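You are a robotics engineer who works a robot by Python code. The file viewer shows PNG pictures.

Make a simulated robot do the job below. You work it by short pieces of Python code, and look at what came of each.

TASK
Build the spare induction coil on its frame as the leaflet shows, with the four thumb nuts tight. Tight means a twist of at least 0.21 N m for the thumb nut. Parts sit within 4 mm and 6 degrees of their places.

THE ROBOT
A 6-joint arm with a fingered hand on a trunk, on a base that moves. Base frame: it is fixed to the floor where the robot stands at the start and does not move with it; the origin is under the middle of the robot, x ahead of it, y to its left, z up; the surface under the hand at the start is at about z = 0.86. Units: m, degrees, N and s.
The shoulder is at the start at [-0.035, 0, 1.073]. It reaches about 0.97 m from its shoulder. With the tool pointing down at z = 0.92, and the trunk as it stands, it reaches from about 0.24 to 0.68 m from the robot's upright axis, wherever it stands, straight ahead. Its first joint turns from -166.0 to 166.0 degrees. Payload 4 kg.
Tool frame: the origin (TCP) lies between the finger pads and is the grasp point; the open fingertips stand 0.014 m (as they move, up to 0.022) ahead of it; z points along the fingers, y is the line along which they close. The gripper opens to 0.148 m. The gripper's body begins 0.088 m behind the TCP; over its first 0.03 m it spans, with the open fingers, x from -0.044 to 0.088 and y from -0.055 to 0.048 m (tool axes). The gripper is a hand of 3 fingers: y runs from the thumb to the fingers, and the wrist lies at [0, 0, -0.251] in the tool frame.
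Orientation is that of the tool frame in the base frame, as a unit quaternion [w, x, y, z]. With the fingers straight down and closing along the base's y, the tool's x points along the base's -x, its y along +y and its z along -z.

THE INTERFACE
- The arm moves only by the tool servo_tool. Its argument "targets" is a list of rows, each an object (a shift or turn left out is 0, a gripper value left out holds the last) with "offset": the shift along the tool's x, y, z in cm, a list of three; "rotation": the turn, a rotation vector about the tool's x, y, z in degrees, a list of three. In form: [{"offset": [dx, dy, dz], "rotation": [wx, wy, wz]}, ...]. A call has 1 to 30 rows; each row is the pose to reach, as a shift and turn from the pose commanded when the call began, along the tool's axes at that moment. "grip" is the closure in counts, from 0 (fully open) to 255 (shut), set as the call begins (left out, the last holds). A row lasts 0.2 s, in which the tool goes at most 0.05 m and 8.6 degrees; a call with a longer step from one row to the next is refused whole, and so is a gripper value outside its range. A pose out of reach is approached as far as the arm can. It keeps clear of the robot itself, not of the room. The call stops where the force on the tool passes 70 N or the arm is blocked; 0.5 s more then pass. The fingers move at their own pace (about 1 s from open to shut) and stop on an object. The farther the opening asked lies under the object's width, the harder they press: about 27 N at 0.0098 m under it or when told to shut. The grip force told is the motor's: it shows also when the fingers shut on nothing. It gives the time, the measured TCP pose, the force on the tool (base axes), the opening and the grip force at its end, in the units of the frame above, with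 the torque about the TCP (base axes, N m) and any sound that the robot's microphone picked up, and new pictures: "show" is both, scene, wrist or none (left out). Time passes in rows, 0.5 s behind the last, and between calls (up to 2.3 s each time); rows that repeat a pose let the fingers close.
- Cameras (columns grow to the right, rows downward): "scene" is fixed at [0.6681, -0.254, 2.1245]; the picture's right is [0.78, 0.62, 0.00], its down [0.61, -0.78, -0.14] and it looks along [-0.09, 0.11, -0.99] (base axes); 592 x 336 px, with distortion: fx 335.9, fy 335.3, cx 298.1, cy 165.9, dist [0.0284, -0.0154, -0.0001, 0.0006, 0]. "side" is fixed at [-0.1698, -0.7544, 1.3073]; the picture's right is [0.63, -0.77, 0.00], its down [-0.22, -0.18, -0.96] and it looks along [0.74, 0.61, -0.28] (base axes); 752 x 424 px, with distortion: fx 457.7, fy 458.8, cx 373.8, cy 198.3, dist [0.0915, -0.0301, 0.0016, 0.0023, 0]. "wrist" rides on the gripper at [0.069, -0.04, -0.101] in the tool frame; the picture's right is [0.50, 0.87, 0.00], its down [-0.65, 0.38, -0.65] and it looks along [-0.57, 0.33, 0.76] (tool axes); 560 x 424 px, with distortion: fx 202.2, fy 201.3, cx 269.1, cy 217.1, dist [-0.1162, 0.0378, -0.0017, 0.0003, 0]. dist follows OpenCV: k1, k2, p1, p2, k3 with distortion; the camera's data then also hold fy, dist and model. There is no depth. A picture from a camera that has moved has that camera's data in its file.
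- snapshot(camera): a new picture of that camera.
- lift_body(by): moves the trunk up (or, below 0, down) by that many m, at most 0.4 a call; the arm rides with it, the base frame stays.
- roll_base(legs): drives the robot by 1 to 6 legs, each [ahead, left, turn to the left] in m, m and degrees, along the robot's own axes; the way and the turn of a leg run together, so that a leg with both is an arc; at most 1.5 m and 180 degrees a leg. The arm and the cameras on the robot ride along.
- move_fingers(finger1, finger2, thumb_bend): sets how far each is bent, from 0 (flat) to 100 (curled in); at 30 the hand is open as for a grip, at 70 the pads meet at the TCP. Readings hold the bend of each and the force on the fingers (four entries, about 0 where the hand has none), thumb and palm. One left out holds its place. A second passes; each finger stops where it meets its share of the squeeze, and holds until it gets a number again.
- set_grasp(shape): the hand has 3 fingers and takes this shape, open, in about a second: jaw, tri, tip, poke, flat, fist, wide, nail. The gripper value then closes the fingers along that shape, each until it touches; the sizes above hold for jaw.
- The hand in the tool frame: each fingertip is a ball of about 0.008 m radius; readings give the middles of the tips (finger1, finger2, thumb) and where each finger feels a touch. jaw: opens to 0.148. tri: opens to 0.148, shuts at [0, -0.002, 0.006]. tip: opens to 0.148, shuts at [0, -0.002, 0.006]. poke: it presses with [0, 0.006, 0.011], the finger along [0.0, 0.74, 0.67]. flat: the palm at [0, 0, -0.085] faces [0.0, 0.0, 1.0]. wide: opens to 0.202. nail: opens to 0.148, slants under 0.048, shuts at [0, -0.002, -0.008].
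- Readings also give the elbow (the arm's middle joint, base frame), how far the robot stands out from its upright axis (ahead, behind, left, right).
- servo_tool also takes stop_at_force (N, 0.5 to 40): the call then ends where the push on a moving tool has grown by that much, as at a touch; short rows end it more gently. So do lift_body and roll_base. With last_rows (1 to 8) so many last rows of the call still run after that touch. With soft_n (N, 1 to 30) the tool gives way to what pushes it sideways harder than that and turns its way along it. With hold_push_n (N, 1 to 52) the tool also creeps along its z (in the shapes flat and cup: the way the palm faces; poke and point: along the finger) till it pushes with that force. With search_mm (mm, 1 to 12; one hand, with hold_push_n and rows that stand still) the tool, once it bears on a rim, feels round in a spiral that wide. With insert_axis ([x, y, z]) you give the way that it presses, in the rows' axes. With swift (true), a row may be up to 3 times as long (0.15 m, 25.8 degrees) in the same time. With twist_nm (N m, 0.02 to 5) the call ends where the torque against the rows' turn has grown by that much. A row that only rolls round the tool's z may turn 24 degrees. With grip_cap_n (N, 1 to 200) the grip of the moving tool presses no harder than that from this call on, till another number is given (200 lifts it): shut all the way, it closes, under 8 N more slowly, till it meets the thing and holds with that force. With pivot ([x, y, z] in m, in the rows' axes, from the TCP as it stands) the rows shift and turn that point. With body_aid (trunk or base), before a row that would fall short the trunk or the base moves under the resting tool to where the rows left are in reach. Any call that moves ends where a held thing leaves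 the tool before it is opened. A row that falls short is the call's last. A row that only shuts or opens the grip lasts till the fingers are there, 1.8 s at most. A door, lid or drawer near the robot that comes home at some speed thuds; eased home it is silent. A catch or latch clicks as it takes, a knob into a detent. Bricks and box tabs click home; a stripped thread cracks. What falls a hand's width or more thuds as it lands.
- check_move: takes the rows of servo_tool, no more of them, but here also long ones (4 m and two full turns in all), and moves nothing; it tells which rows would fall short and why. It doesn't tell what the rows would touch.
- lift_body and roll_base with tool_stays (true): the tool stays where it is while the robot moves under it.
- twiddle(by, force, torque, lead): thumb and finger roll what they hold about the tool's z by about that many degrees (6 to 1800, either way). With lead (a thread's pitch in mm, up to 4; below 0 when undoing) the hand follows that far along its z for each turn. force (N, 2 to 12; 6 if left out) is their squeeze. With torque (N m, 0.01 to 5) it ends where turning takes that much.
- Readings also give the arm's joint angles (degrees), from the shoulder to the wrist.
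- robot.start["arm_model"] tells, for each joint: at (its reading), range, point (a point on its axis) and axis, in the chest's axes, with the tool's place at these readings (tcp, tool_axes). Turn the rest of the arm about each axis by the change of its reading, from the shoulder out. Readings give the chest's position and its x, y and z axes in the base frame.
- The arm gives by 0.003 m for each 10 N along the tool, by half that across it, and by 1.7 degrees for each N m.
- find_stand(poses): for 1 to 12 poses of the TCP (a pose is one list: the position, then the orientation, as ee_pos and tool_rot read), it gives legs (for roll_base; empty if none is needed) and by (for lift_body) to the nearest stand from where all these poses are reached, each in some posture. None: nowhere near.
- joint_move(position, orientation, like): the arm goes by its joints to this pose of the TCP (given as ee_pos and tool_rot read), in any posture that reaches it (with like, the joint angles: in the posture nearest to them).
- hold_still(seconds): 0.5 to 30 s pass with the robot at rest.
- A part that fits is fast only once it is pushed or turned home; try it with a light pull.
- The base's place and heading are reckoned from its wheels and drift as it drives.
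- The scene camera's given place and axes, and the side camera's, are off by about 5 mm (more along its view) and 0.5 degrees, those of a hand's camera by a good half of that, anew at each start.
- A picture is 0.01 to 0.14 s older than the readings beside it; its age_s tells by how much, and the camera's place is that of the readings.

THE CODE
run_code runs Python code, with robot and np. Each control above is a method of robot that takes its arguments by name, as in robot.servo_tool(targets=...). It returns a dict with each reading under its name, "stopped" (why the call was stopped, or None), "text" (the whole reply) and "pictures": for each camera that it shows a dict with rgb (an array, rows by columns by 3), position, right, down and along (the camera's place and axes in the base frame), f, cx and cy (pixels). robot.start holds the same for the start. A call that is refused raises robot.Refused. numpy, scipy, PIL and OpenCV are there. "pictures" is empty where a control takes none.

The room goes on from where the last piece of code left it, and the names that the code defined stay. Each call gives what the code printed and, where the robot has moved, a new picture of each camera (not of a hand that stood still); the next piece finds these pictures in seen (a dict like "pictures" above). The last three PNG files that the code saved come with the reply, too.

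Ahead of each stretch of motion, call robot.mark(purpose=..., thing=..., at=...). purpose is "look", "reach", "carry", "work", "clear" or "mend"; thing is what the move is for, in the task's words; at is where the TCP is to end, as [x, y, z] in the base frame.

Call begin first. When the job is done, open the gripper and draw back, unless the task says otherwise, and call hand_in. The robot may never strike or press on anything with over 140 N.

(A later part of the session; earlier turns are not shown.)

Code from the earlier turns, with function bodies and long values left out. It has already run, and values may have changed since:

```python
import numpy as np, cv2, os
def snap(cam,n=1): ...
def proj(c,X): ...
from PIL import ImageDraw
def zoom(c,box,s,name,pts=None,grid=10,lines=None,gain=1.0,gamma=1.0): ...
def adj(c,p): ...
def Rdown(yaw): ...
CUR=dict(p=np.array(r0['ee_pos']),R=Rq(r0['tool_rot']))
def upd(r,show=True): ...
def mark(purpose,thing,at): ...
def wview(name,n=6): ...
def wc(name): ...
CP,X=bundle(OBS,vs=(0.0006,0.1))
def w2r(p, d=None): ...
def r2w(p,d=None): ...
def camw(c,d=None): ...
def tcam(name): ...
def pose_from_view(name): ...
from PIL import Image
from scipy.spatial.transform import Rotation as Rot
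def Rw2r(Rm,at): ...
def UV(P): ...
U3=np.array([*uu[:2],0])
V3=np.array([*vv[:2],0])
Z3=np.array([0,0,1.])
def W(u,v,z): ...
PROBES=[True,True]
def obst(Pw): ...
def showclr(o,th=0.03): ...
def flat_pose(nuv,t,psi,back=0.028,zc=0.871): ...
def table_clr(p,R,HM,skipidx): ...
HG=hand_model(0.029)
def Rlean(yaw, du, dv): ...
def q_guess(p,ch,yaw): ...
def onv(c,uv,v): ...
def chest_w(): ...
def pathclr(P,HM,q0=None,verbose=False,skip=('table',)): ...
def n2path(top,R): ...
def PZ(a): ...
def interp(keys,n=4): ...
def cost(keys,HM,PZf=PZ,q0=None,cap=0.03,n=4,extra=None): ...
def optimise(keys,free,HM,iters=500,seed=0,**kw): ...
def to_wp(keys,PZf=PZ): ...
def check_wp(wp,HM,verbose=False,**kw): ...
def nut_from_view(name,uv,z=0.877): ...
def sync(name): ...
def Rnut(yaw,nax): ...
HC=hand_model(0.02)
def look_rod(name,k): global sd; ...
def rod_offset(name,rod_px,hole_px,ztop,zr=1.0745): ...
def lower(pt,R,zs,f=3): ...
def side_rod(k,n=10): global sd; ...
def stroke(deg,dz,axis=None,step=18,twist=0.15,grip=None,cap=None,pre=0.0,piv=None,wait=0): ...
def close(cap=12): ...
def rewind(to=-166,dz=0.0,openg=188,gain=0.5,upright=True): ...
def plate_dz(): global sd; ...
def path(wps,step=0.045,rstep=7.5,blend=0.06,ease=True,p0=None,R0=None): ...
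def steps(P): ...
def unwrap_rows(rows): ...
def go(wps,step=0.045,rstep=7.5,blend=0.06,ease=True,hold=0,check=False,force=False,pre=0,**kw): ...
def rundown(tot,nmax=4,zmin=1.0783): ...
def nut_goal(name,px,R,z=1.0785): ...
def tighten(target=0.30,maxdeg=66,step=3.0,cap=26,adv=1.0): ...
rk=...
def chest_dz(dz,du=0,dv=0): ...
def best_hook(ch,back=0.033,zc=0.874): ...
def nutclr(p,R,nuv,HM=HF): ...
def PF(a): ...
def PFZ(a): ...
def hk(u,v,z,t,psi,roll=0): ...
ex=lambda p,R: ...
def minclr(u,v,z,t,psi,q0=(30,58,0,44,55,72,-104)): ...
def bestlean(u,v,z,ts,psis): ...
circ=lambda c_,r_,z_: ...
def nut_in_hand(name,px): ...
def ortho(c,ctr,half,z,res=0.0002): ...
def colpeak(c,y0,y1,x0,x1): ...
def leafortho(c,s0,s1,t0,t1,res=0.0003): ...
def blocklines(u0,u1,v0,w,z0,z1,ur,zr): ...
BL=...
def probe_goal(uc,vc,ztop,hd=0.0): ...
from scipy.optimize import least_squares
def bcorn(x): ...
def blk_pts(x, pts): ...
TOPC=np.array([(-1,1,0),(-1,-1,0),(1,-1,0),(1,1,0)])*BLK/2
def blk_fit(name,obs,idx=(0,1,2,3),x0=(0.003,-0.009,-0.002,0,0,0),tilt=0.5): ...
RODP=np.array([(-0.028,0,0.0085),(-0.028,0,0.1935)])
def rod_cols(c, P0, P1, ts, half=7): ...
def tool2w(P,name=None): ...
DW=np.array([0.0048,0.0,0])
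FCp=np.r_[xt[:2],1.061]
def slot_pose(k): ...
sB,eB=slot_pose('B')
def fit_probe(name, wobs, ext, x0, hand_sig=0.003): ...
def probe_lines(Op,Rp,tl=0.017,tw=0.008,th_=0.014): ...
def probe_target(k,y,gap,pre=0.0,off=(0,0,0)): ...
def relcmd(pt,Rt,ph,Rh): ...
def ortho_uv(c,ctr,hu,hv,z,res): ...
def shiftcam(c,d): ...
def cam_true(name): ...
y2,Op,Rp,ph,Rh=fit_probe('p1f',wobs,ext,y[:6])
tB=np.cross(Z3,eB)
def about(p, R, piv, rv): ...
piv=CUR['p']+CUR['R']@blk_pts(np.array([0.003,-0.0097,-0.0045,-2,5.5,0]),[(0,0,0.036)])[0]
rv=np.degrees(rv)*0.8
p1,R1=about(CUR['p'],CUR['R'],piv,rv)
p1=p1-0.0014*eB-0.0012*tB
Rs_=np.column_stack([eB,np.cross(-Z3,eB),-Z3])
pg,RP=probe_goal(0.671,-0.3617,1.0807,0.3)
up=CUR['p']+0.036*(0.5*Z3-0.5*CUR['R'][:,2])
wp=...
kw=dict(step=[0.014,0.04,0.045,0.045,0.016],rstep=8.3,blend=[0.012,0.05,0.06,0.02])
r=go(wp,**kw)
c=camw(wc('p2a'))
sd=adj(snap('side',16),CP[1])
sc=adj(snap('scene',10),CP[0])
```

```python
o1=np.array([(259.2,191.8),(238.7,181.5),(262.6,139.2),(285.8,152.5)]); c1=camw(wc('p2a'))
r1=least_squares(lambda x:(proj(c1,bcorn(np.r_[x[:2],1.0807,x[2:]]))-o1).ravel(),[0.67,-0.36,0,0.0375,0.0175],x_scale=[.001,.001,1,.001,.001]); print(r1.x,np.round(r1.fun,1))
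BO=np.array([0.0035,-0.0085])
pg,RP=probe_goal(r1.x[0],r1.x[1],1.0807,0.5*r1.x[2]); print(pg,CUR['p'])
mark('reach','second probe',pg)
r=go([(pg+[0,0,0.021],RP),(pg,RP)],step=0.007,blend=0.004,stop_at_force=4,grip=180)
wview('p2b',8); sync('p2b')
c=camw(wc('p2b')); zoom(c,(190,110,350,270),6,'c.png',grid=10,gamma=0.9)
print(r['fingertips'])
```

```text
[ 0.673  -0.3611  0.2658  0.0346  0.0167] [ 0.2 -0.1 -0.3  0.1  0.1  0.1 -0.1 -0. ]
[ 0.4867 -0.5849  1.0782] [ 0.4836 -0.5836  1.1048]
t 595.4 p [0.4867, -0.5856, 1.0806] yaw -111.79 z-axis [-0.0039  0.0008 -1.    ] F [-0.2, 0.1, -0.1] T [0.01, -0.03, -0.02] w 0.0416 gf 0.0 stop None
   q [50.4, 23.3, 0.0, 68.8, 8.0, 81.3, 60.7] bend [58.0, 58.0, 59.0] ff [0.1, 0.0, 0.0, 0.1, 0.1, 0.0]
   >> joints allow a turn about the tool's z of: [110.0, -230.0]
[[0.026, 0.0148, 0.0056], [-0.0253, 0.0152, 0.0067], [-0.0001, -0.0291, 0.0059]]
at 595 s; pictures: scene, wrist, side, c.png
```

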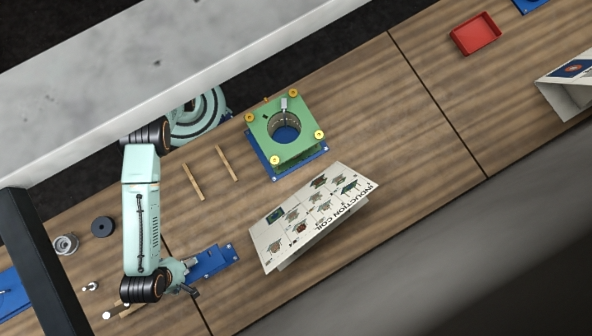

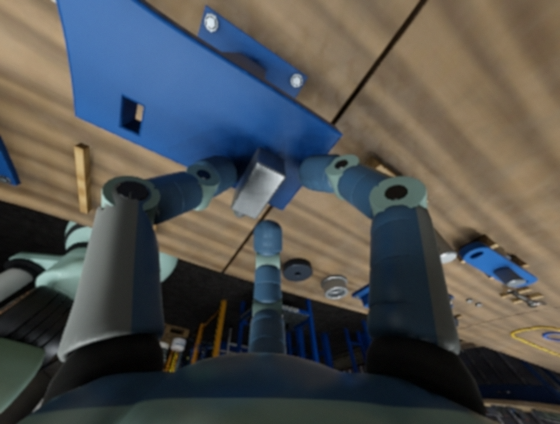

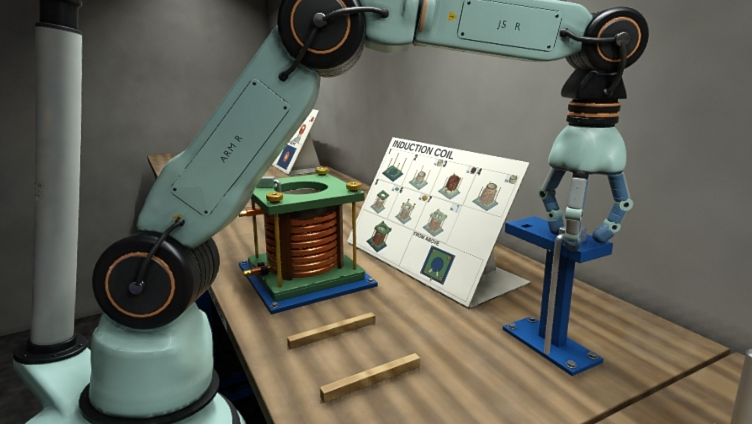

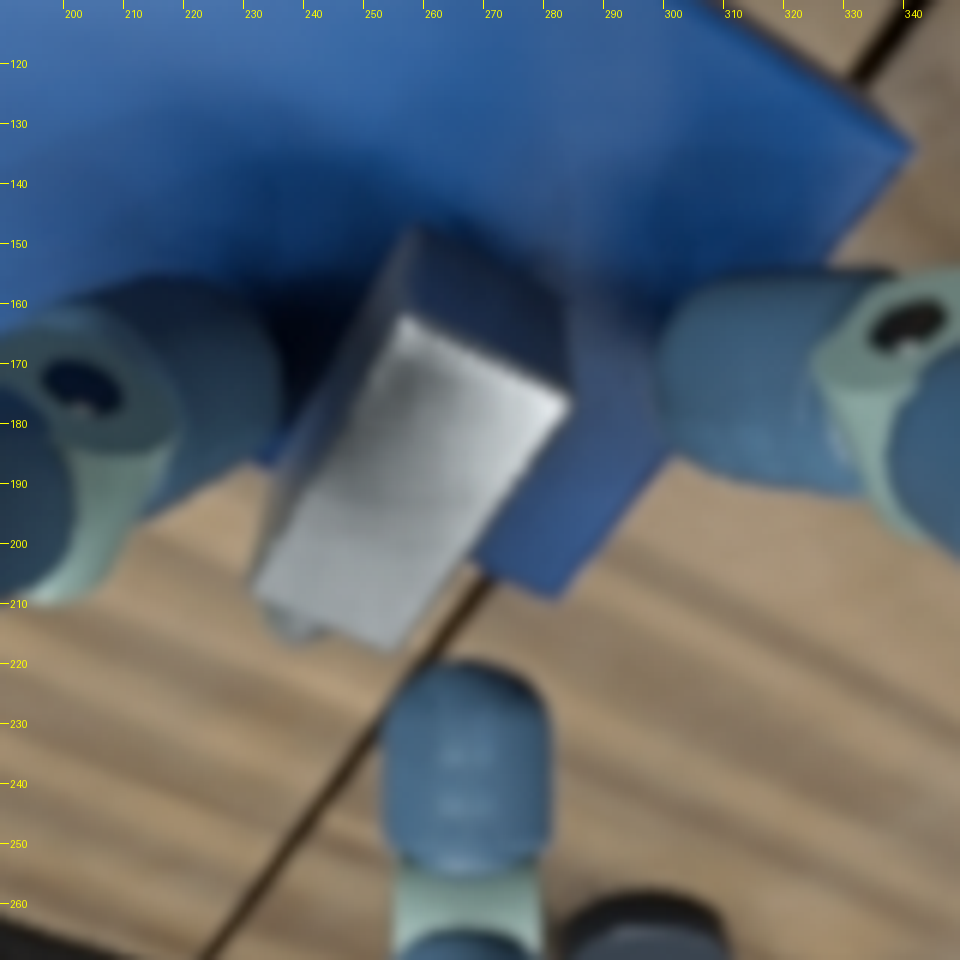

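```python
r=robot.servo_tool(targets=[{"offset":[-0.08,0,0.15]}]*3,grip=255,grip_cap_n=14); upd(r); print(r['fingertips'])
if 0.016<r['width']<0.023:
    p0=CUR['p'].copy(); R=CUR['R']
    mark('carry','second probe',p0+[0,0,0.03])
    r=go([(p0+[0,0,0.028],R)],step=0.008,stop_at_force=8,grip=255,grip_cap_n=20); print(r['fingertips'])
wview('p2d',8); sync('p2d')
c=camw(wc('p2d')); zoom(c,(190,90,350,250),6,'c.png',grid=10,gamma=0.8)
sd=adj(snap('side',16),CP[1]); zoom(sd,(520,180,640,360),5,'b.png',grid=10,gamma=0.8,lines=[proj(sd,l+[0,0,0.028]) for l in BL[4:8]])
```

```text
t 596.5 p [0.4867, -0.5847, 1.0769] yaw -111.79 z-axis [-0.0043 -0.0012 -1.    ] F [0.6, -0.4, 0.5] T [-0.02, -0.01, -0.04] w 0.0221 gf 0.1 stop None
   q [50.4, 23.3, 0.0, 69.1, 8.0, 81.1, 60.6] bend [66.0, 66.0, 61.0] ff [0.4, 0.5, 0.0, 0.0, 0.8, 0.1]
   >> mean force: [0.2, 1.05, 0.22]
   >> touch: [[0.0135, 0.0002, 0.0056], [-0.0134, 0.0002, 0.007], [-0.0001, -0.0179, 0.0056]]
   >> joints allow a turn about the tool's z of: [110.0, -230.0]
[[0.0138, 0.0077, 0.0056], [-0.0128, 0.0077, 0.0073], [-0.0002, -0.0254, 0.0058]]
t 598.1 p [0.4885, -0.585, 1.1054] yaw -111.79 z-axis [-0.0043 -0.0012 -1.    ] F [0.6, -1.4, -0.7] T [0.02, -0.01, -0.02] w 0.018 gf 20.3 stop None
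   q [50.8, 23.2, 0.0, 64.8, 8.0, 85.5, 60.8] bend [71.0, 71.0, 61.0] ff [0.1, 0.0, 0.0, 0.1, 18.6, 0.0]
   >> touch: [-, -, [-0.0003, -0.0179, 0.0056]]
   >> joints allow a turn about the tool's z of: [110.0, -230.0]
[[0.0056, 0.0045, 0.0044], [-0.0037, 0.0045, 0.006], [0.0001, -0.0231, 0.0062]]
at 598 s; pictures: scene, wrist, side, c.png, b.png
```

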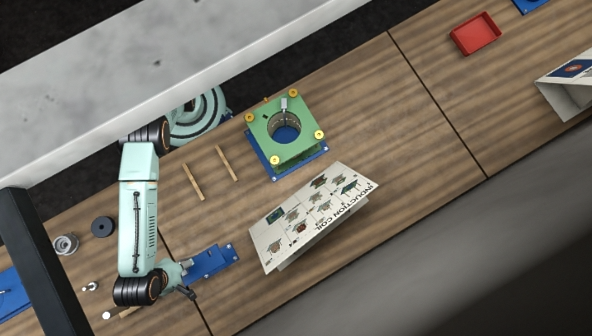

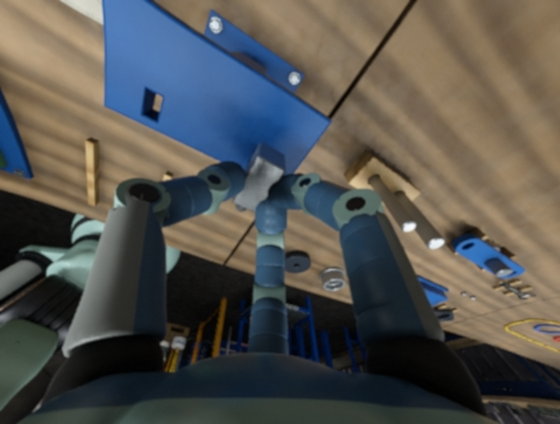

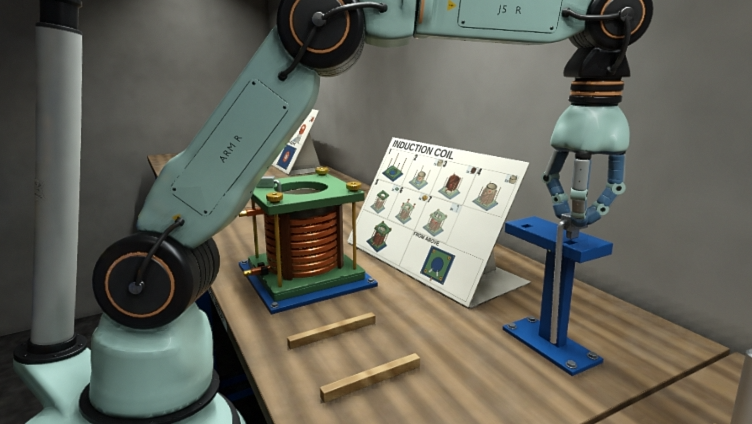

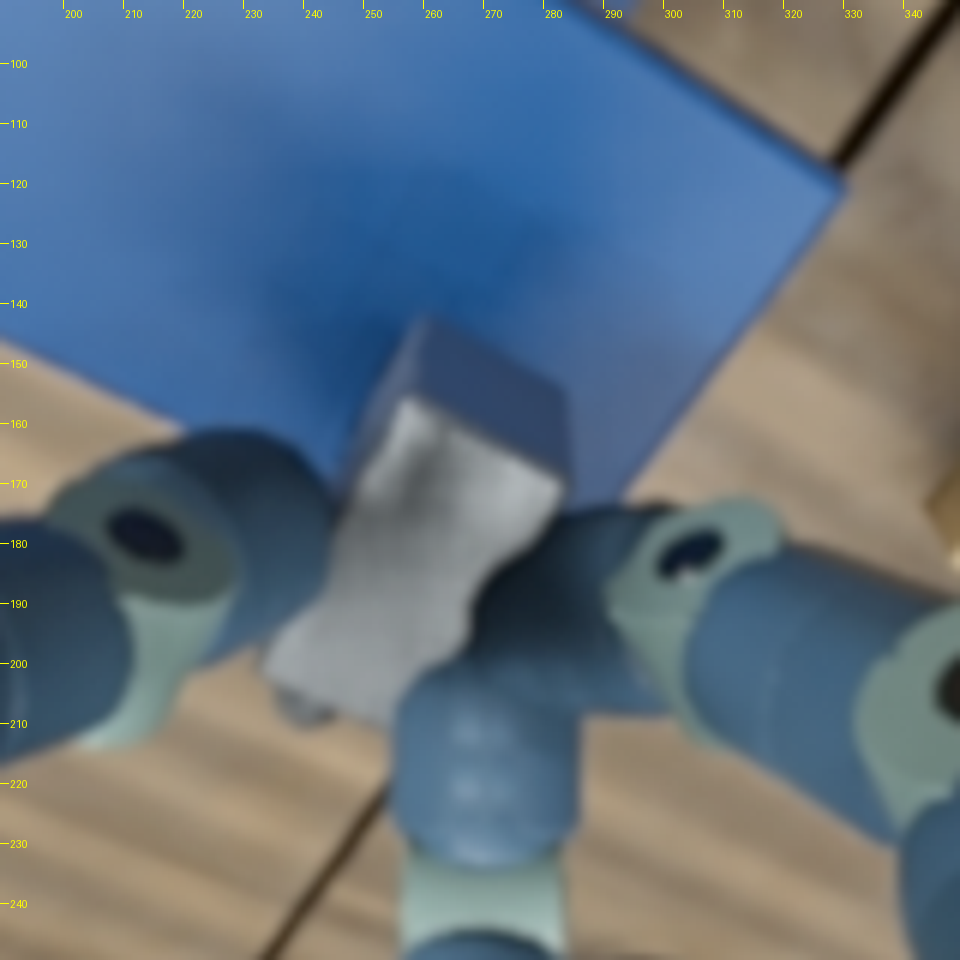

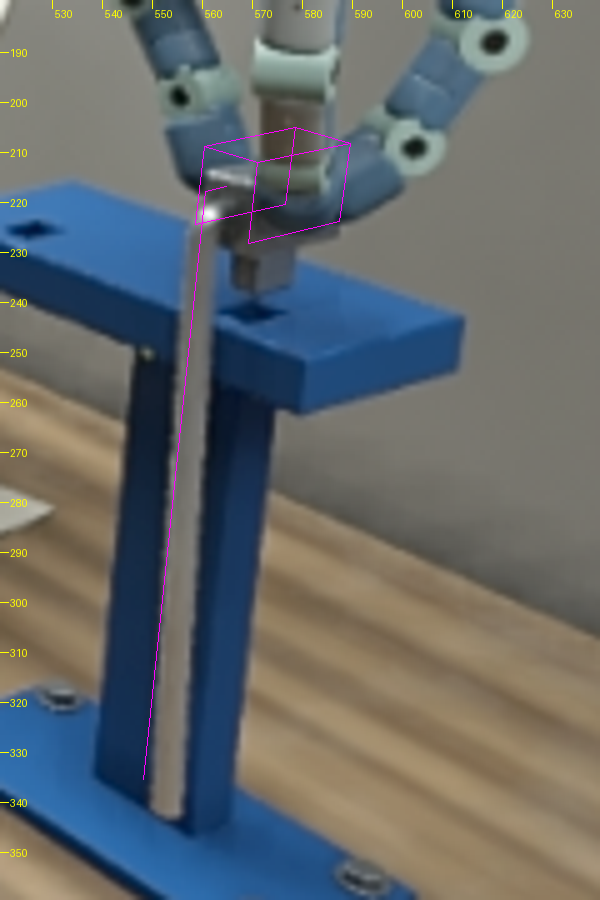

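```python
out=[]; ctr=W(0.68,-0.335,0); res=0.0002
for nm in('p2b','p2d'):
    im=Image.fromarray(np.clip(255*(ortho_uv(camw(wc(nm)),ctr,0.048,0.075,1.058,res)/255.)**0.7,0,255).astype(np.uint8)); d=ImageDraw.Draw(im)
    f=lambda P:(((P-ctr)@V3+0.075)/res,((P-ctr)@U3+0.048)/res)
    d.line([f(p) for p in rk],fill=(255,0,255))
    for v_ in(-0.2807,-0.3615): d.line([f(W(0.671+a*0.009,v_+b*0.0045,0)) for a,b in((-1,-1),(1,-1),(1,1),(-1,1),(-1,-1))],fill=(255,0,255))
    out.append(np.array(im))
Image.fromarray(np.vstack(out)).save('a.png')
zoom(sd,(548,205,598,255),18,'b.png',grid=5,gamma=0.7)
zoom(c,(222,132,302,222),10,'c.png',grid=5,gamma=0.8)
print(pose_from_view('p2b')[0],pose_from_view('p2d')[0])
```

```text
[ 0.4865 -0.5855  1.0801] [ 0.4851 -0.586   1.1062]
at 598 s; pictures: a.png, b.png, c.png
```

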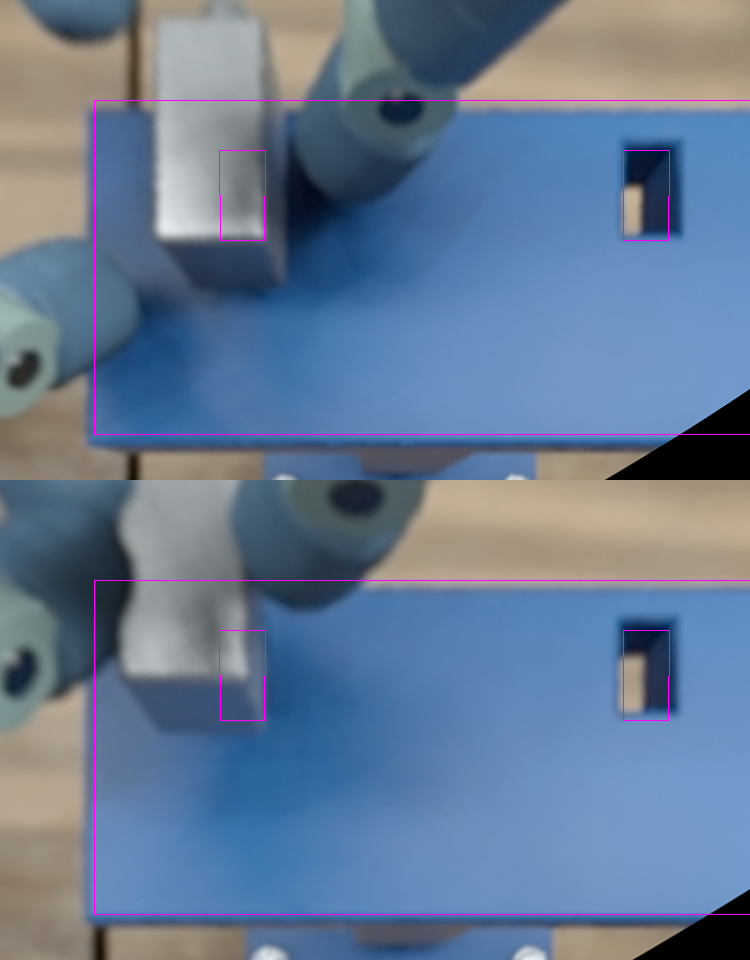

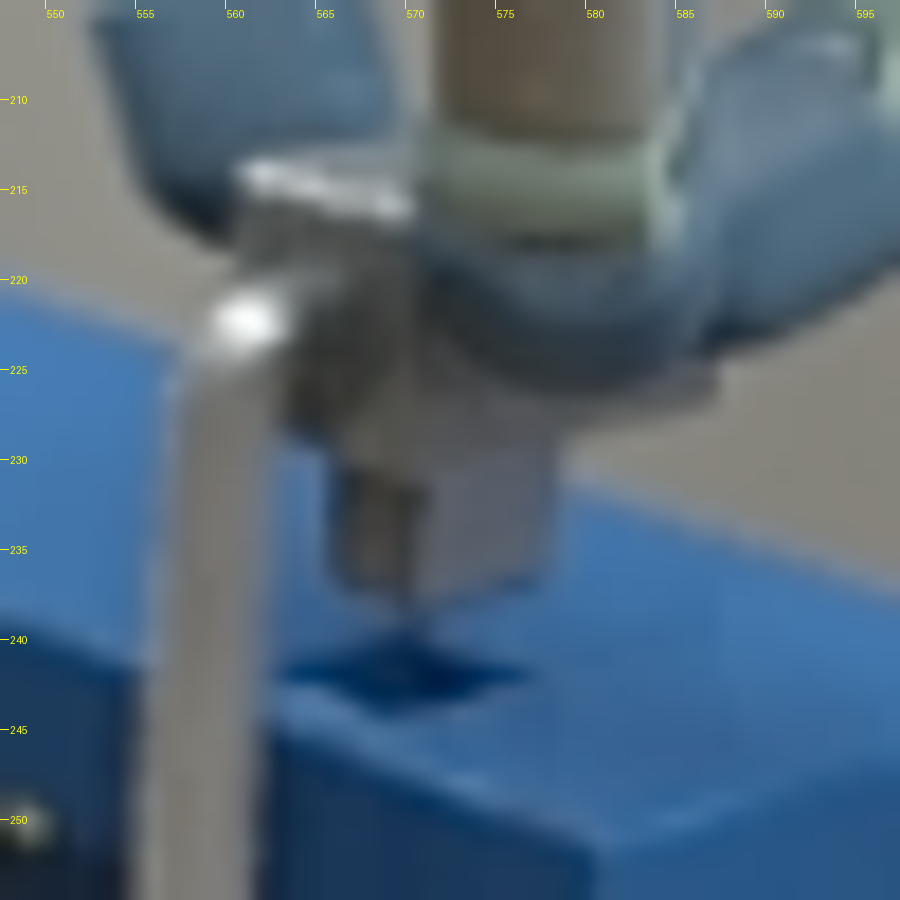

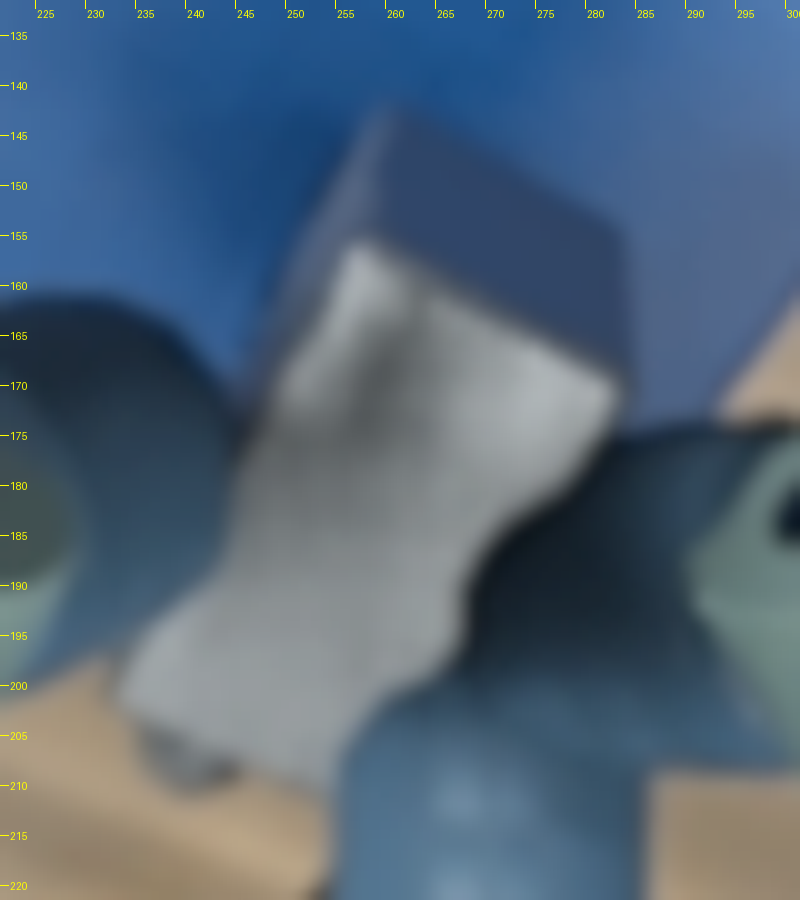

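```python
def top_xy(name,obs,z,rx=0,ry=0):
    tc=tcam(name); s=least_squares(lambda a:(proj(tc,blk_pts(np.array([a[0],a[1],z,rx,ry,a[2]]),TOPC*[a[3],a[4],1]))-np.array(obs)).ravel(),[0.004,-0.009,0,1,1],x_scale=[.001,.001,1,.03,.03]); return s.x
a0=top_xy('p2b',[(254.8,218.3),(231.3,208.3),(256.8,161.3),(284.7,176.3)],-0.0015); print(a0)
for z in(0.002,0.003,0.004): print(z,top_xy('p2d',[(255.3,211),(232.8,201),(257.0,155.0),(283.7,170.2)],z,-1.5,2))
a1=top_xy('p2d',[(255.3,211),(232.8,201),(257.0,155.0),(283.7,170.2)],0.003,-1.5,2)
R=CUR['R']; d=np.array([-0.00055,0,0])+R@np.array([a1[0]-a0[0]+0.036*np.radians(2),a1[1]-a0[1]+0.036*np.radians(1.5),0]); print(d,'side-right',d@[0.24,-0.97,0],'along',d@[0.97,0.24,0])
seat=W(0.671,-0.3615,1.0807); print(proj(sd,np.array([seat,seat+[0,0,0.02]])))
```

```text
[ 0.0048 -0.0095 -0.5816  0.9784  1.0503]
0.002 [ 0.0069 -0.0107 -1.0688  0.9591  1.0167]
0.003 [ 0.0063 -0.0104 -1.0688  0.9687  1.0268]
0.004 [ 0.0057 -0.0102 -1.0688  0.9782  1.0369]
[ 0.002  -0.0011 -0.    ] side-right 0.0015611602688757925 along 0.0017235558181515835
[[572.8981 227.6074]
 [574.5145 214.2948]]
at 598 s; pictures: none, as the robot has not moved
```

```python
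piv=CUR['p']+CUR['R']@np.array([0.0075,-0.0095,0.039])
rv=CUR['R']@np.array([1.3,-1.8,0.0])
p1,R1=about(CUR['p'],CUR['R'],piv,rv); p1=p1+[-0.0016,0.0011,0]
mark('mend','second probe',p1-[0,0,0.021])
r=go([(p1-[0,0,0.002],R1),(p1-[0,0,0.025],R1)],step=0.004,rstep=1.5,blend=0.001,stop_at_force=3); print(r['fingertips'])
wview('p2e',8); sync('p2e')
sd=adj(snap('side',16),CP[1]); zoom(sd,(548,205,598,255),18,'b.png',grid=5,gamma=0.7,lines=[proj(sd,l) for l in BL[4:8]])
zoom(camw(wc('p2e')),(222,132,302,222),10,'c.png',grid=5,gamma=0.8)
```

```text
t 600.6 p [0.4864, -0.5846, 1.0843] yaw -111.70 z-axis [-0.0195  0.0363 -0.9992] F [0.0, -0.2, -1.9] T [-0.04, -0.02, 0.01] w 0.0181 gf 19.7 stop stopped in row 9: the force on the tool changed by as much as was asked; the commanded pose now lies on the row's line, as far along as the tool got
   q [50.9, 25.0, 0.0, 65.4, 8.5, 85.4, 60.4] bend [71.0, 71.0, 61.0] ff [0.0, 0.1, 0.0, 0.0, 19.0, 0.0]
   >> touch: [-, -, [0.0006, -0.0175, 0.005]]
   >> joints allow a turn about the tool's z of: [110.0, -230.0]
   >> stopped in row 9: the force on the tool changed by as much as was asked; the commanded pose now lies on the row's line, as far along as the tool got
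[[0.0056, 0.0045, 0.0044], [-0.0037, 0.0045, 0.006], [0.0001, -0.0231, 0.0062]]
at 601 s; pictures: scene, wrist, side, b.png, c.png
```

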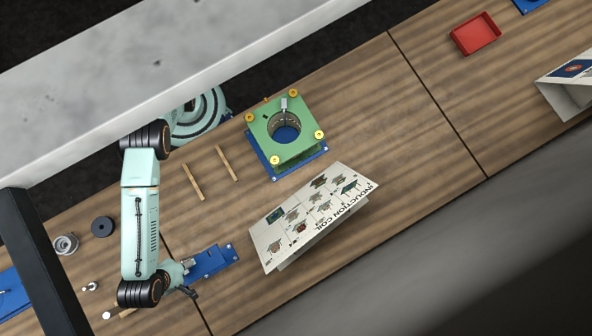

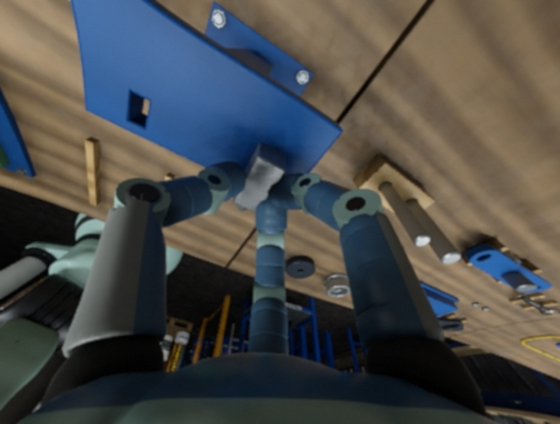

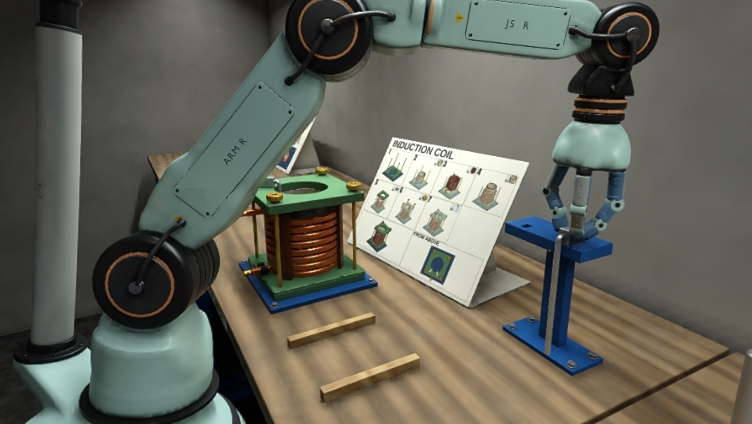

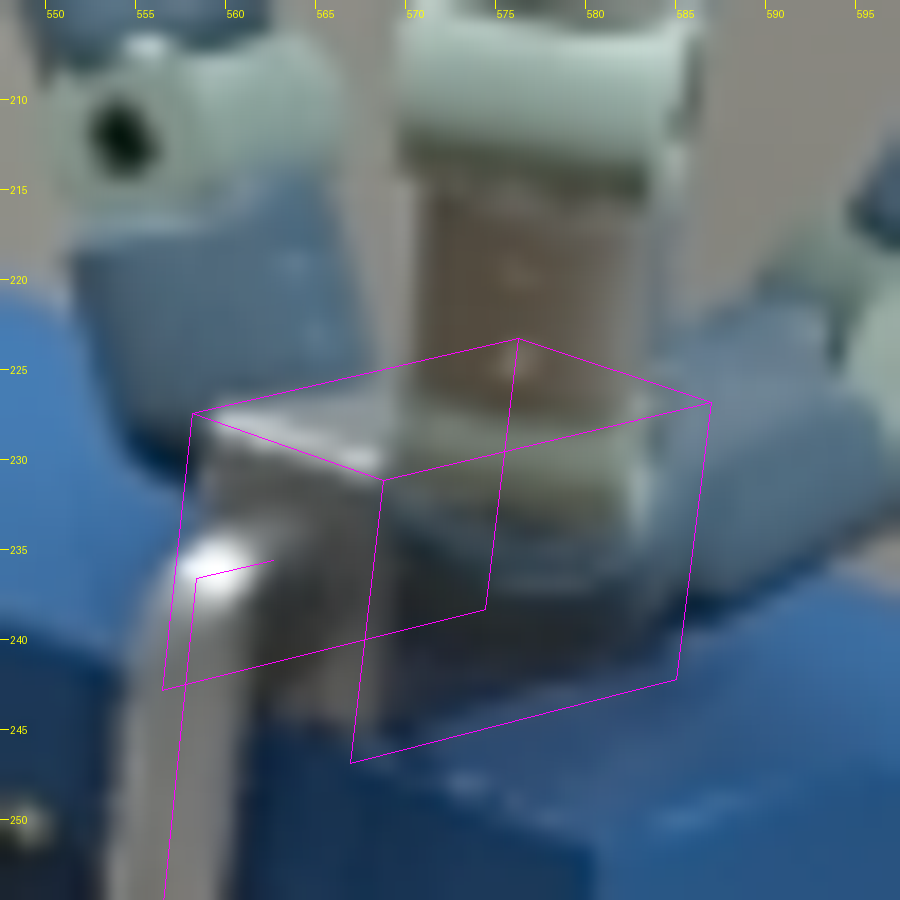

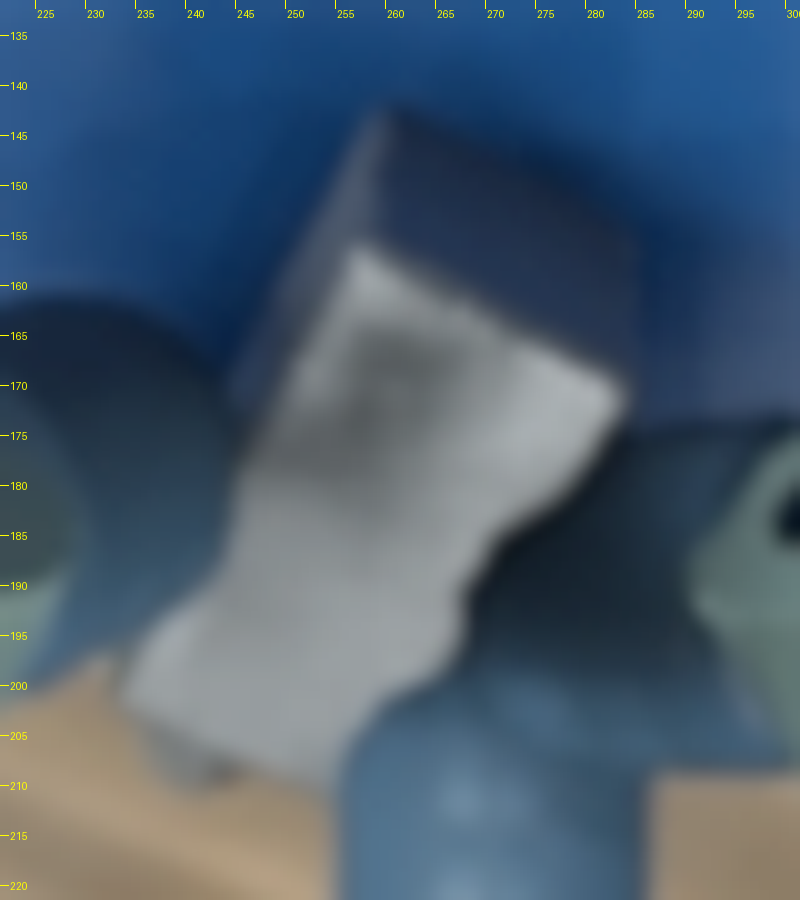

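```python
piv=CUR['p']+CUR['R']@np.array([0,-0.005,0.005])
Rn=Rw2r(Rdown(-111.4),CUR['p']); pn_=piv-Rn@np.array([0,-0.005,0.005])+[0,0,-0.0068]
mark('mend','second probe',pn_)
r=go([(pn_,Rn)],step=0.004,rstep=1.5,pre=1,grip=182)
r=robot.servo_tool(targets=[{"offset":[0,0,0]}]*2,grip=255,grip_cap_n=14); upd(r); print(r['fingertips'])
wview('p2f',8); sync('p2f')
zoom(camw(wc('p2f')),(190,110,350,270),6,'c.png',grid=10,gamma=0.9)
```

```text
t 602.7 p [0.487, -0.5854, 1.0785] yaw -111.79 z-axis [ 0.0004  0.002  -1.    ] F [0.0, -0.2, 0.0] T [0.01, -0.02, 0.04] w 0.0428 gf 0.1 stop None
   q [50.5, 23.2, 0.0, 69.5, 8.2, 80.8, 60.5] bend [59.0, 59.0, 59.0] ff [0.1, 0.1, 0.0, 0.0, 0.0, 0.0]
   >> joints allow a turn about the tool's z of: [110.0, -230.0]
t 604.6 p [0.4868, -0.5854, 1.0789] yaw -111.79 z-axis [ 0. -0. -1.] F [-1.3, -0.4, -0.4] T [-0.03, -0.01, -0.01] w 0.0197 gf 7.0 stop None
   q [50.5, 23.2, 0.0, 69.5, 8.1, 80.8, 60.5] bend [67.0, 69.0, 60.0] ff [0.1, 1.8, 0.0, 0.0, 1.2, 0.0]
   >> mean force: [-0.22, 0.16, 0.04]
   >> touch: [-, [-0.0082, -0.0012, 0.0072], [0.0001, -0.0186, 0.0056]]
   >> joints allow a turn about the tool's z of: [110.0, -230.0]
[[0.0124, 0.0074, 0.0059], [-0.0074, 0.0056, 0.0067], [-0.0001, -0.0261, 0.0058]]
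at 605 s; pictures: scene, wrist, side, c.png
```

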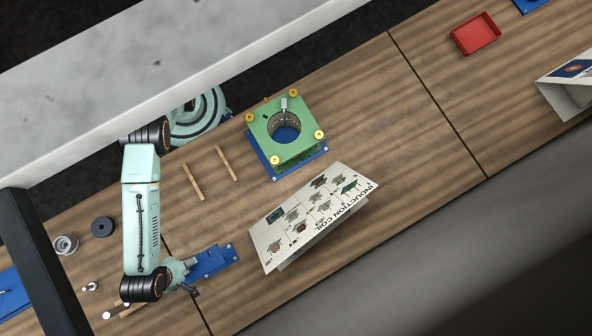

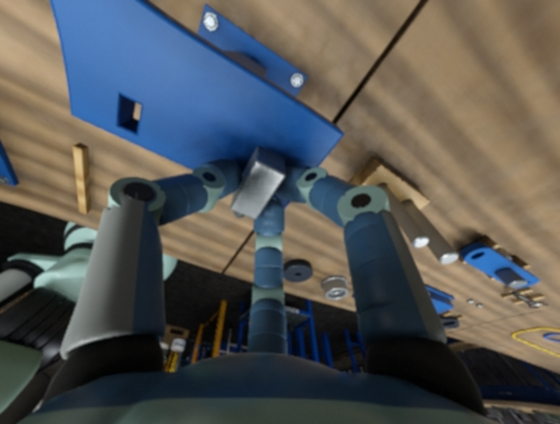

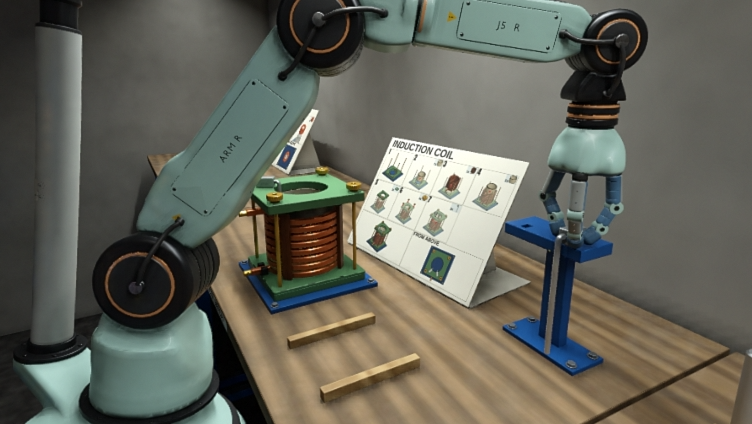

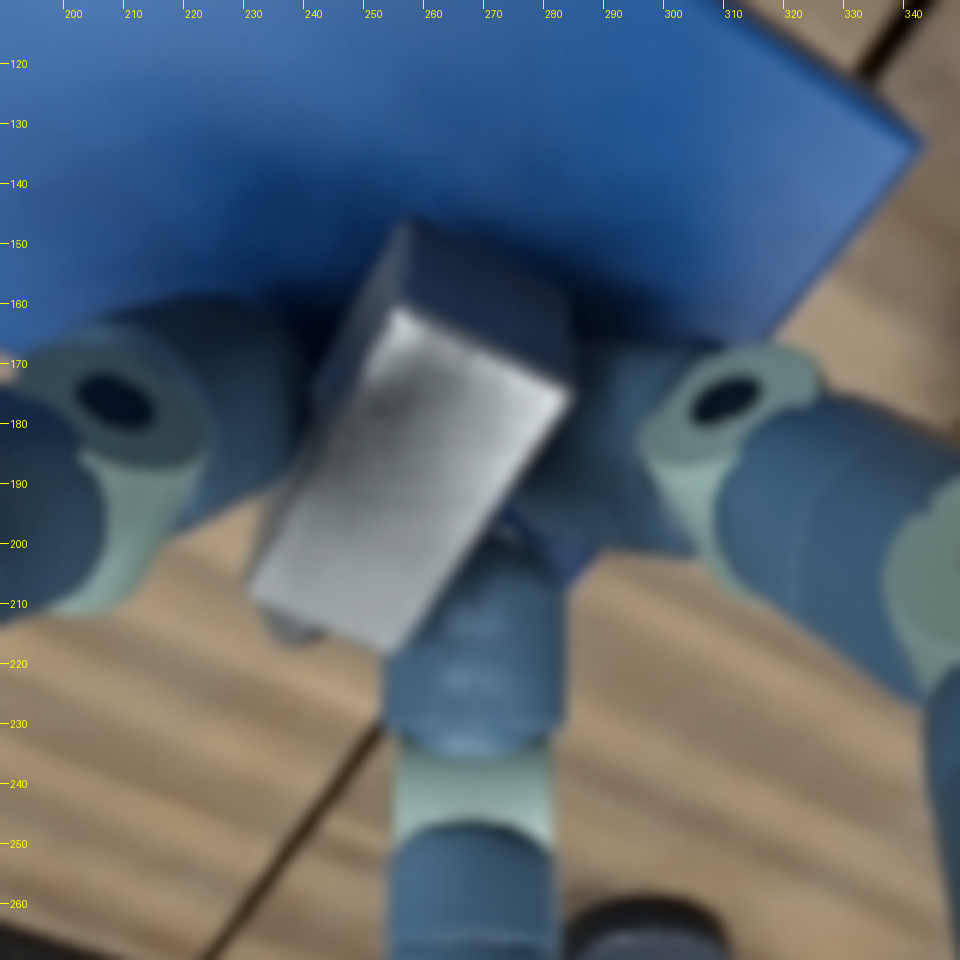

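```python
r=robot.servo_tool(targets=[{"offset":[0,0,0]}]*2,grip=255,grip_cap_n=20); upd(r); print(r['fingertips'])
if r['finger forces'][4]>12:
    p0=CUR['p'].copy(); R=CUR['R']
    mark('carry','second probe',p0+[0,0,0.028])
    r=go([(p0+[0,0,0.026],R)],step=0.008,stop_at_force=8); print(r['fingertips'])
wview('p2g',8); sync('p2g')
c=camw(wc('p2g')); zoom(c,(190,90,350,250),6,'c.png',grid=10,gamma=0.8)
sd=adj(snap('side',16),CP[1]); zoom(sd,(520,180,640,360),5,'b.png',grid=10,gamma=0.8,lines=[proj(sd,l+[0,0,0.026]) for l in BL[4:8]])
```

```text
t 605.3 p [0.487, -0.5852, 1.0782] yaw -111.79 z-axis [ 0. -0. -1.] F [-0.7, 0.7, -0.3] T [-0.01, 0.02, -0.01] w 0.02 gf 20.6 stop None
   q [50.5, 23.2, 0.0, 69.6, 8.1, 80.7, 60.5] bend [71.0, 71.0, 61.0] ff [0.0, 0.0, 0.0, 0.0, 17.4, 0.1]
   >> mean force: [-0.34, 0.16, 0.0]
   >> touch: [-, -, [0.0001, -0.0185, 0.0051]]
   >> joints allow a turn about the tool's z of: [110.0, -230.0]
[[0.0057, 0.0036, 0.0045], [-0.0039, 0.0046, 0.0039], [-0.0005, -0.0245, 0.0052]]
t 606.8 p [0.4868, -0.5854, 1.103] yaw -111.79 z-axis [ 0. -0. -1.] F [-0.2, 0.3, -2.0] T [-0.03, -0.01, 0.0] w 0.02 gf 20.0 stop None
   q [50.9, 23.1, 0.0, 65.5, 8.1, 84.8, 60.7] bend [71.0, 71.0, 61.0] ff [0.0, 0.0, 0.0, 0.1, 17.5, 0.0]
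   >> touch: [-, -, [-0.0001, -0.0194, 0.0048]]
   >> joints allow a turn about the tool's z of: [110.0, -230.0]
[[0.0057, 0.0036, 0.0045], [-0.0043, 0.0043, 0.004], [-0.0005, -0.0245, 0.0052]]
at 607 s; pictures: scene, wrist, side, c.png, b.png
```

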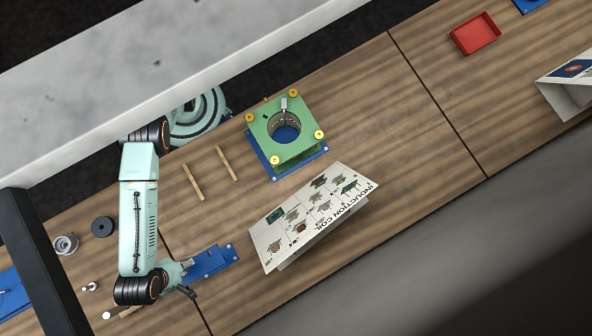

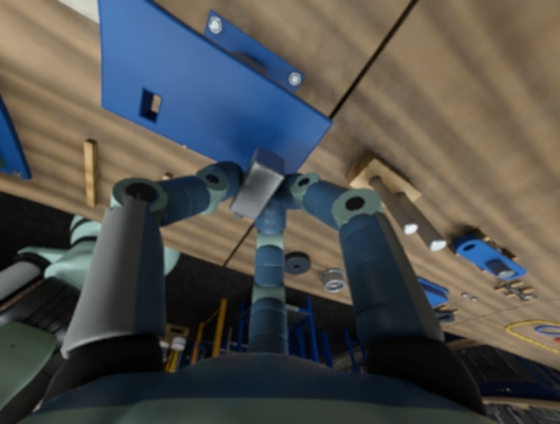

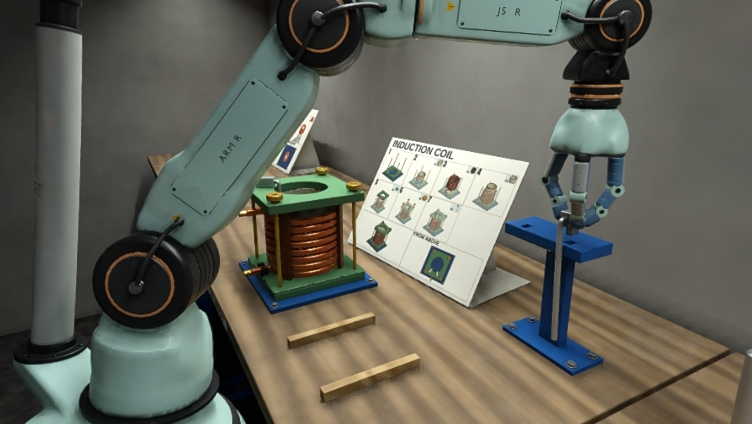

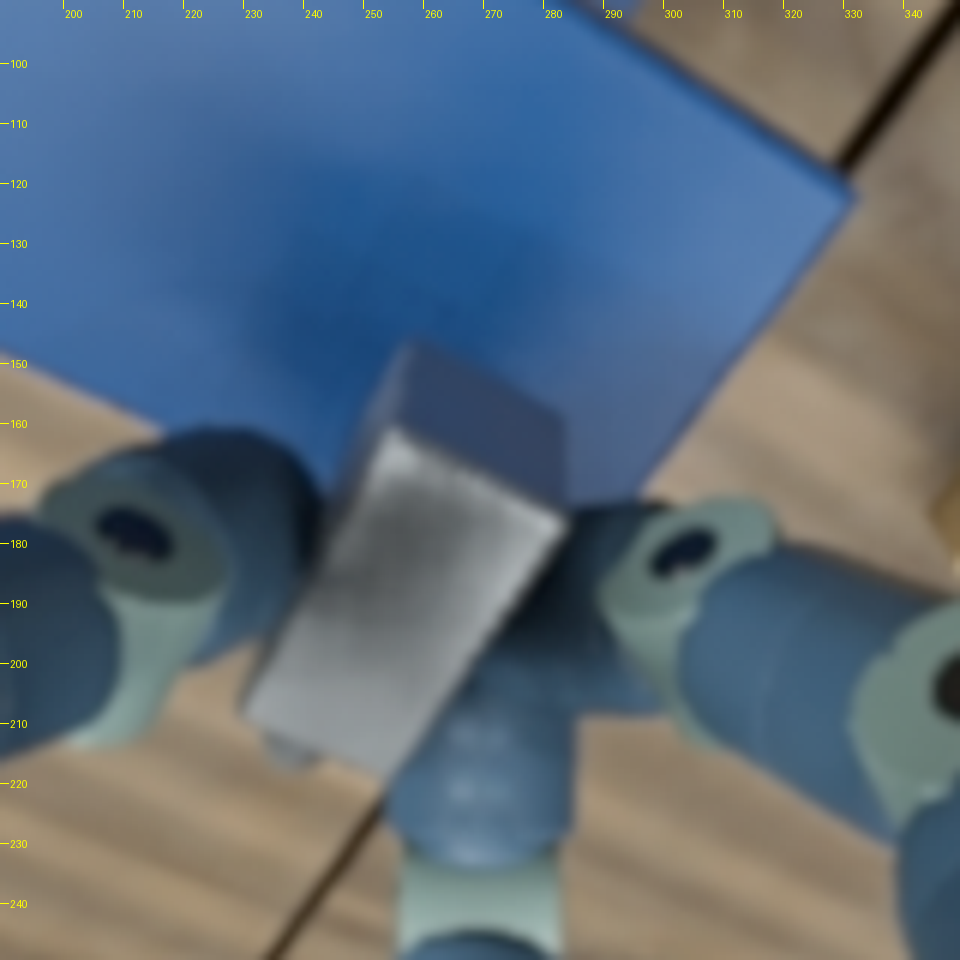

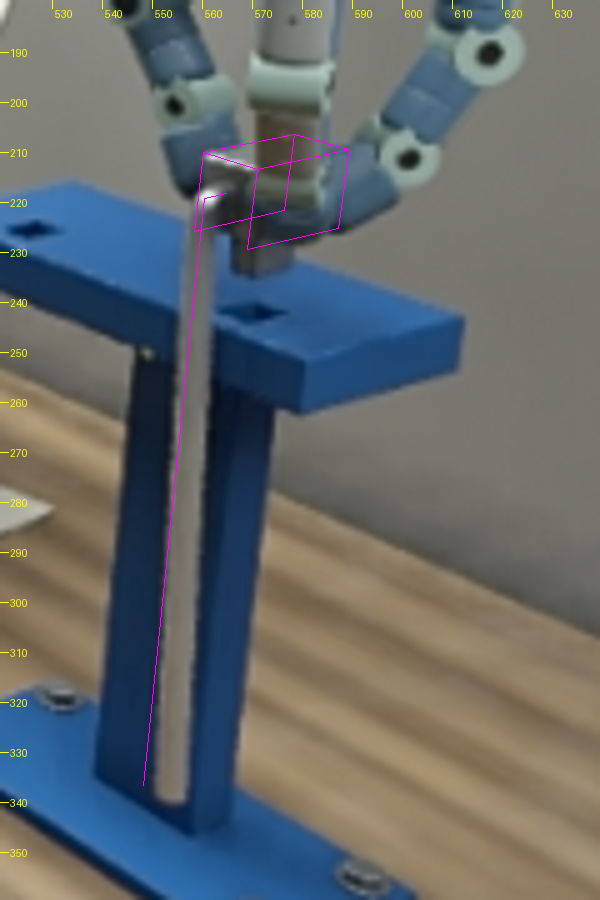

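```python
PROBES[1]=False
sA,eA=slot_pose('A'); yawA=np.degrees(np.arctan2(eA[1],eA[0]))%360-90; RAp=Rdown(yawA); tA=np.cross(Z3,eA); print(sA,eA,yawA)
xb0=np.array([0.005,-0.0103,-0.002,-2,3,0])
hov=sA+DW-0.025*eA-RAp@np.array([xb0[0],xb0[1],0]); hov[2]=1.271
wp=[(w2r(W(0.648,-0.358,1.125)),Rdown(-102)),(w2r(W(0.545,-0.22,1.222)),Rdown(-25)),(w2r(W(0.44,-0.06,1.283)),Rdown(48)),(hov,RAp)]
kw=dict(step=[0.018,0.035,0.035,0.03],rstep=8.2,blend=[0.02,0.06,0.05])
P=go(wp,check=True,**kw)
w,qs=pathclr([(r2w(p.copy()),R) for p,R in P],HC); print(showclr(w,0.05))
for (p,R),q in zip(P,qs):
    rod=np.array([r2w(p+R@a) for a in blk_pts(xb0,np.linspace(RODP[0],RODP[1],12))]); D=obst(rod)
    print(UV(rod[-1]),np.round(q),{k:round(v.min()-0.004,3) for k,v in D.items() if v.min()<0.05},'r %.3f'%np.linalg.norm((rod[-1]-FCp)[:2]))
```

```text
[ 0.3777 -0.0584  1.061 ] [-0.9884 -0.1519 -0.    ] 98.73515006340526
28 every row is in reach
fingertips at the last pose, as now bent (base frame): [[0.403, -0.04, 1.266], [0.413, -0.038, 1.266], [0.413, -0.067, 1.266]]
{'h_rack': 0.038}
[ 0.648  -0.3645  0.9173] [51. 22.  0. 67.  8. 85. 58.] {'rack': np.float64(0.007)} r 0.530
[ 0.6375 -0.3575  0.929 ] [51. 19.  0. 68.  8. 86. 53.] {'rack': np.float64(0.017)} r 0.519
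[ 0.627  -0.3476  0.9396] [50. 17.  0. 71.  8. 86. 46.] {'rack': np.float64(0.027)} r 0.506
[ 0.6164 -0.3352  0.9498] [50. 14.  0. 73.  8. 86. 39.] {'rack': np.float64(0.038)} r 0.490
[ 0.606  -0.3225  0.96  ] [49. 11.  0. 75.  8. 87. 31.] {} r 0.475
[ 0.5958 -0.3098  0.9701] [48.  9.  0. 77.  8. 87. 24.] {} r 0.459
[ 0.5859 -0.297   0.9803] [47.  6.  0. 79.  8. 88. 17.] {} r 0.444
[ 0.5762 -0.284   0.9905] [46.  4.  0. 80.  7. 89. 10.] {} r 0.428
[ 0.5667 -0.2709  1.0006] [45.  1.  0. 81.  7. 90.  3.] {} r 0.413
[ 0.5574 -0.2574  1.0104] [44. -1.  0. 82.  7. 91. -3.] {} r 0.397
[ 0.5482 -0.2433  1.0196] [ 42.  -3.   0.  83.   7.  92. -10.] {} r 0.381
[ 0.539  -0.2284  1.0281] [ 41.  -5.   0.  84.   7.  93. -16.] {} r 0.364
[ 0.5292 -0.2119  1.0364] [ 39.  -8.   0.  85.   6.  94. -22.] {} r 0.345
[ 0.5195 -0.1948  1.044 ] [ 36. -10.   0.  86.   6.  95. -28.] {} r 0.326
[ 0.5097 -0.1771  1.0508] [ 34. -12.   0.  87.   6.  96. -33.] {} r 0.307
[ 0.5    -0.159   1.0576] [ 30. -14.   0.  87.   5.  97. -38.] {} r 0.287
[ 0.4901 -0.1407  1.0643] [ 27. -16.   0.  88.   5.  99. -43.] {} r 0.267
[ 0.4802 -0.1222  1.0711] [ 23. -17.   0.  88.   4. 100. -47.] {} r 0.247
[ 0.4702 -0.1033  1.0777] [ 19. -19.   0.  88.   3. 101. -51.] {} r 0.227
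[ 0.4612 -0.0836  1.0828] [ 14. -20.   0.  88.   3. 102. -54.] {} r 0.206
[ 0.453  -0.0623  1.0861] [  8. -20.   0.  88.   2. 102. -57.] {} r 0.184
[ 0.4448 -0.0359  1.0876] [  1. -20.   0.  87.   0. 102. -58.] {} r 0.157
[ 0.4384 -0.0083  1.0863] [ -6. -20.   0.  87.  -1. 102. -59.] {'asm': np.float64(0.024)} r 0.129
[0.4322 0.0198 1.0844] [-13. -19.   0.  87.  -2. 102. -61.] {'asm': np.float64(0.001)} r 0.101
[0.4257 0.0478 1.0825] [-19. -17.   0.  86.  -3. 102. -63.] {'asm': np.float64(-0.0)} r 0.073
[0.4189 0.076  1.0806] [-25. -16.   0.  85.  -4. 101. -66.] {'asm': np.float64(-0.002)} r 0.048
[0.4134 0.0984 1.0791] [-29. -14.   0.  84.  -5. 101. -68.] {'asm': np.float64(-0.004)} r 0.031
[0.4109 0.1082 1.0784] [-30. -13.   0.  83.  -5. 101. -70.] {'asm': np.float64(-0.005)} r 0.028
at 607 s; pictures: scene, wrist, side
```

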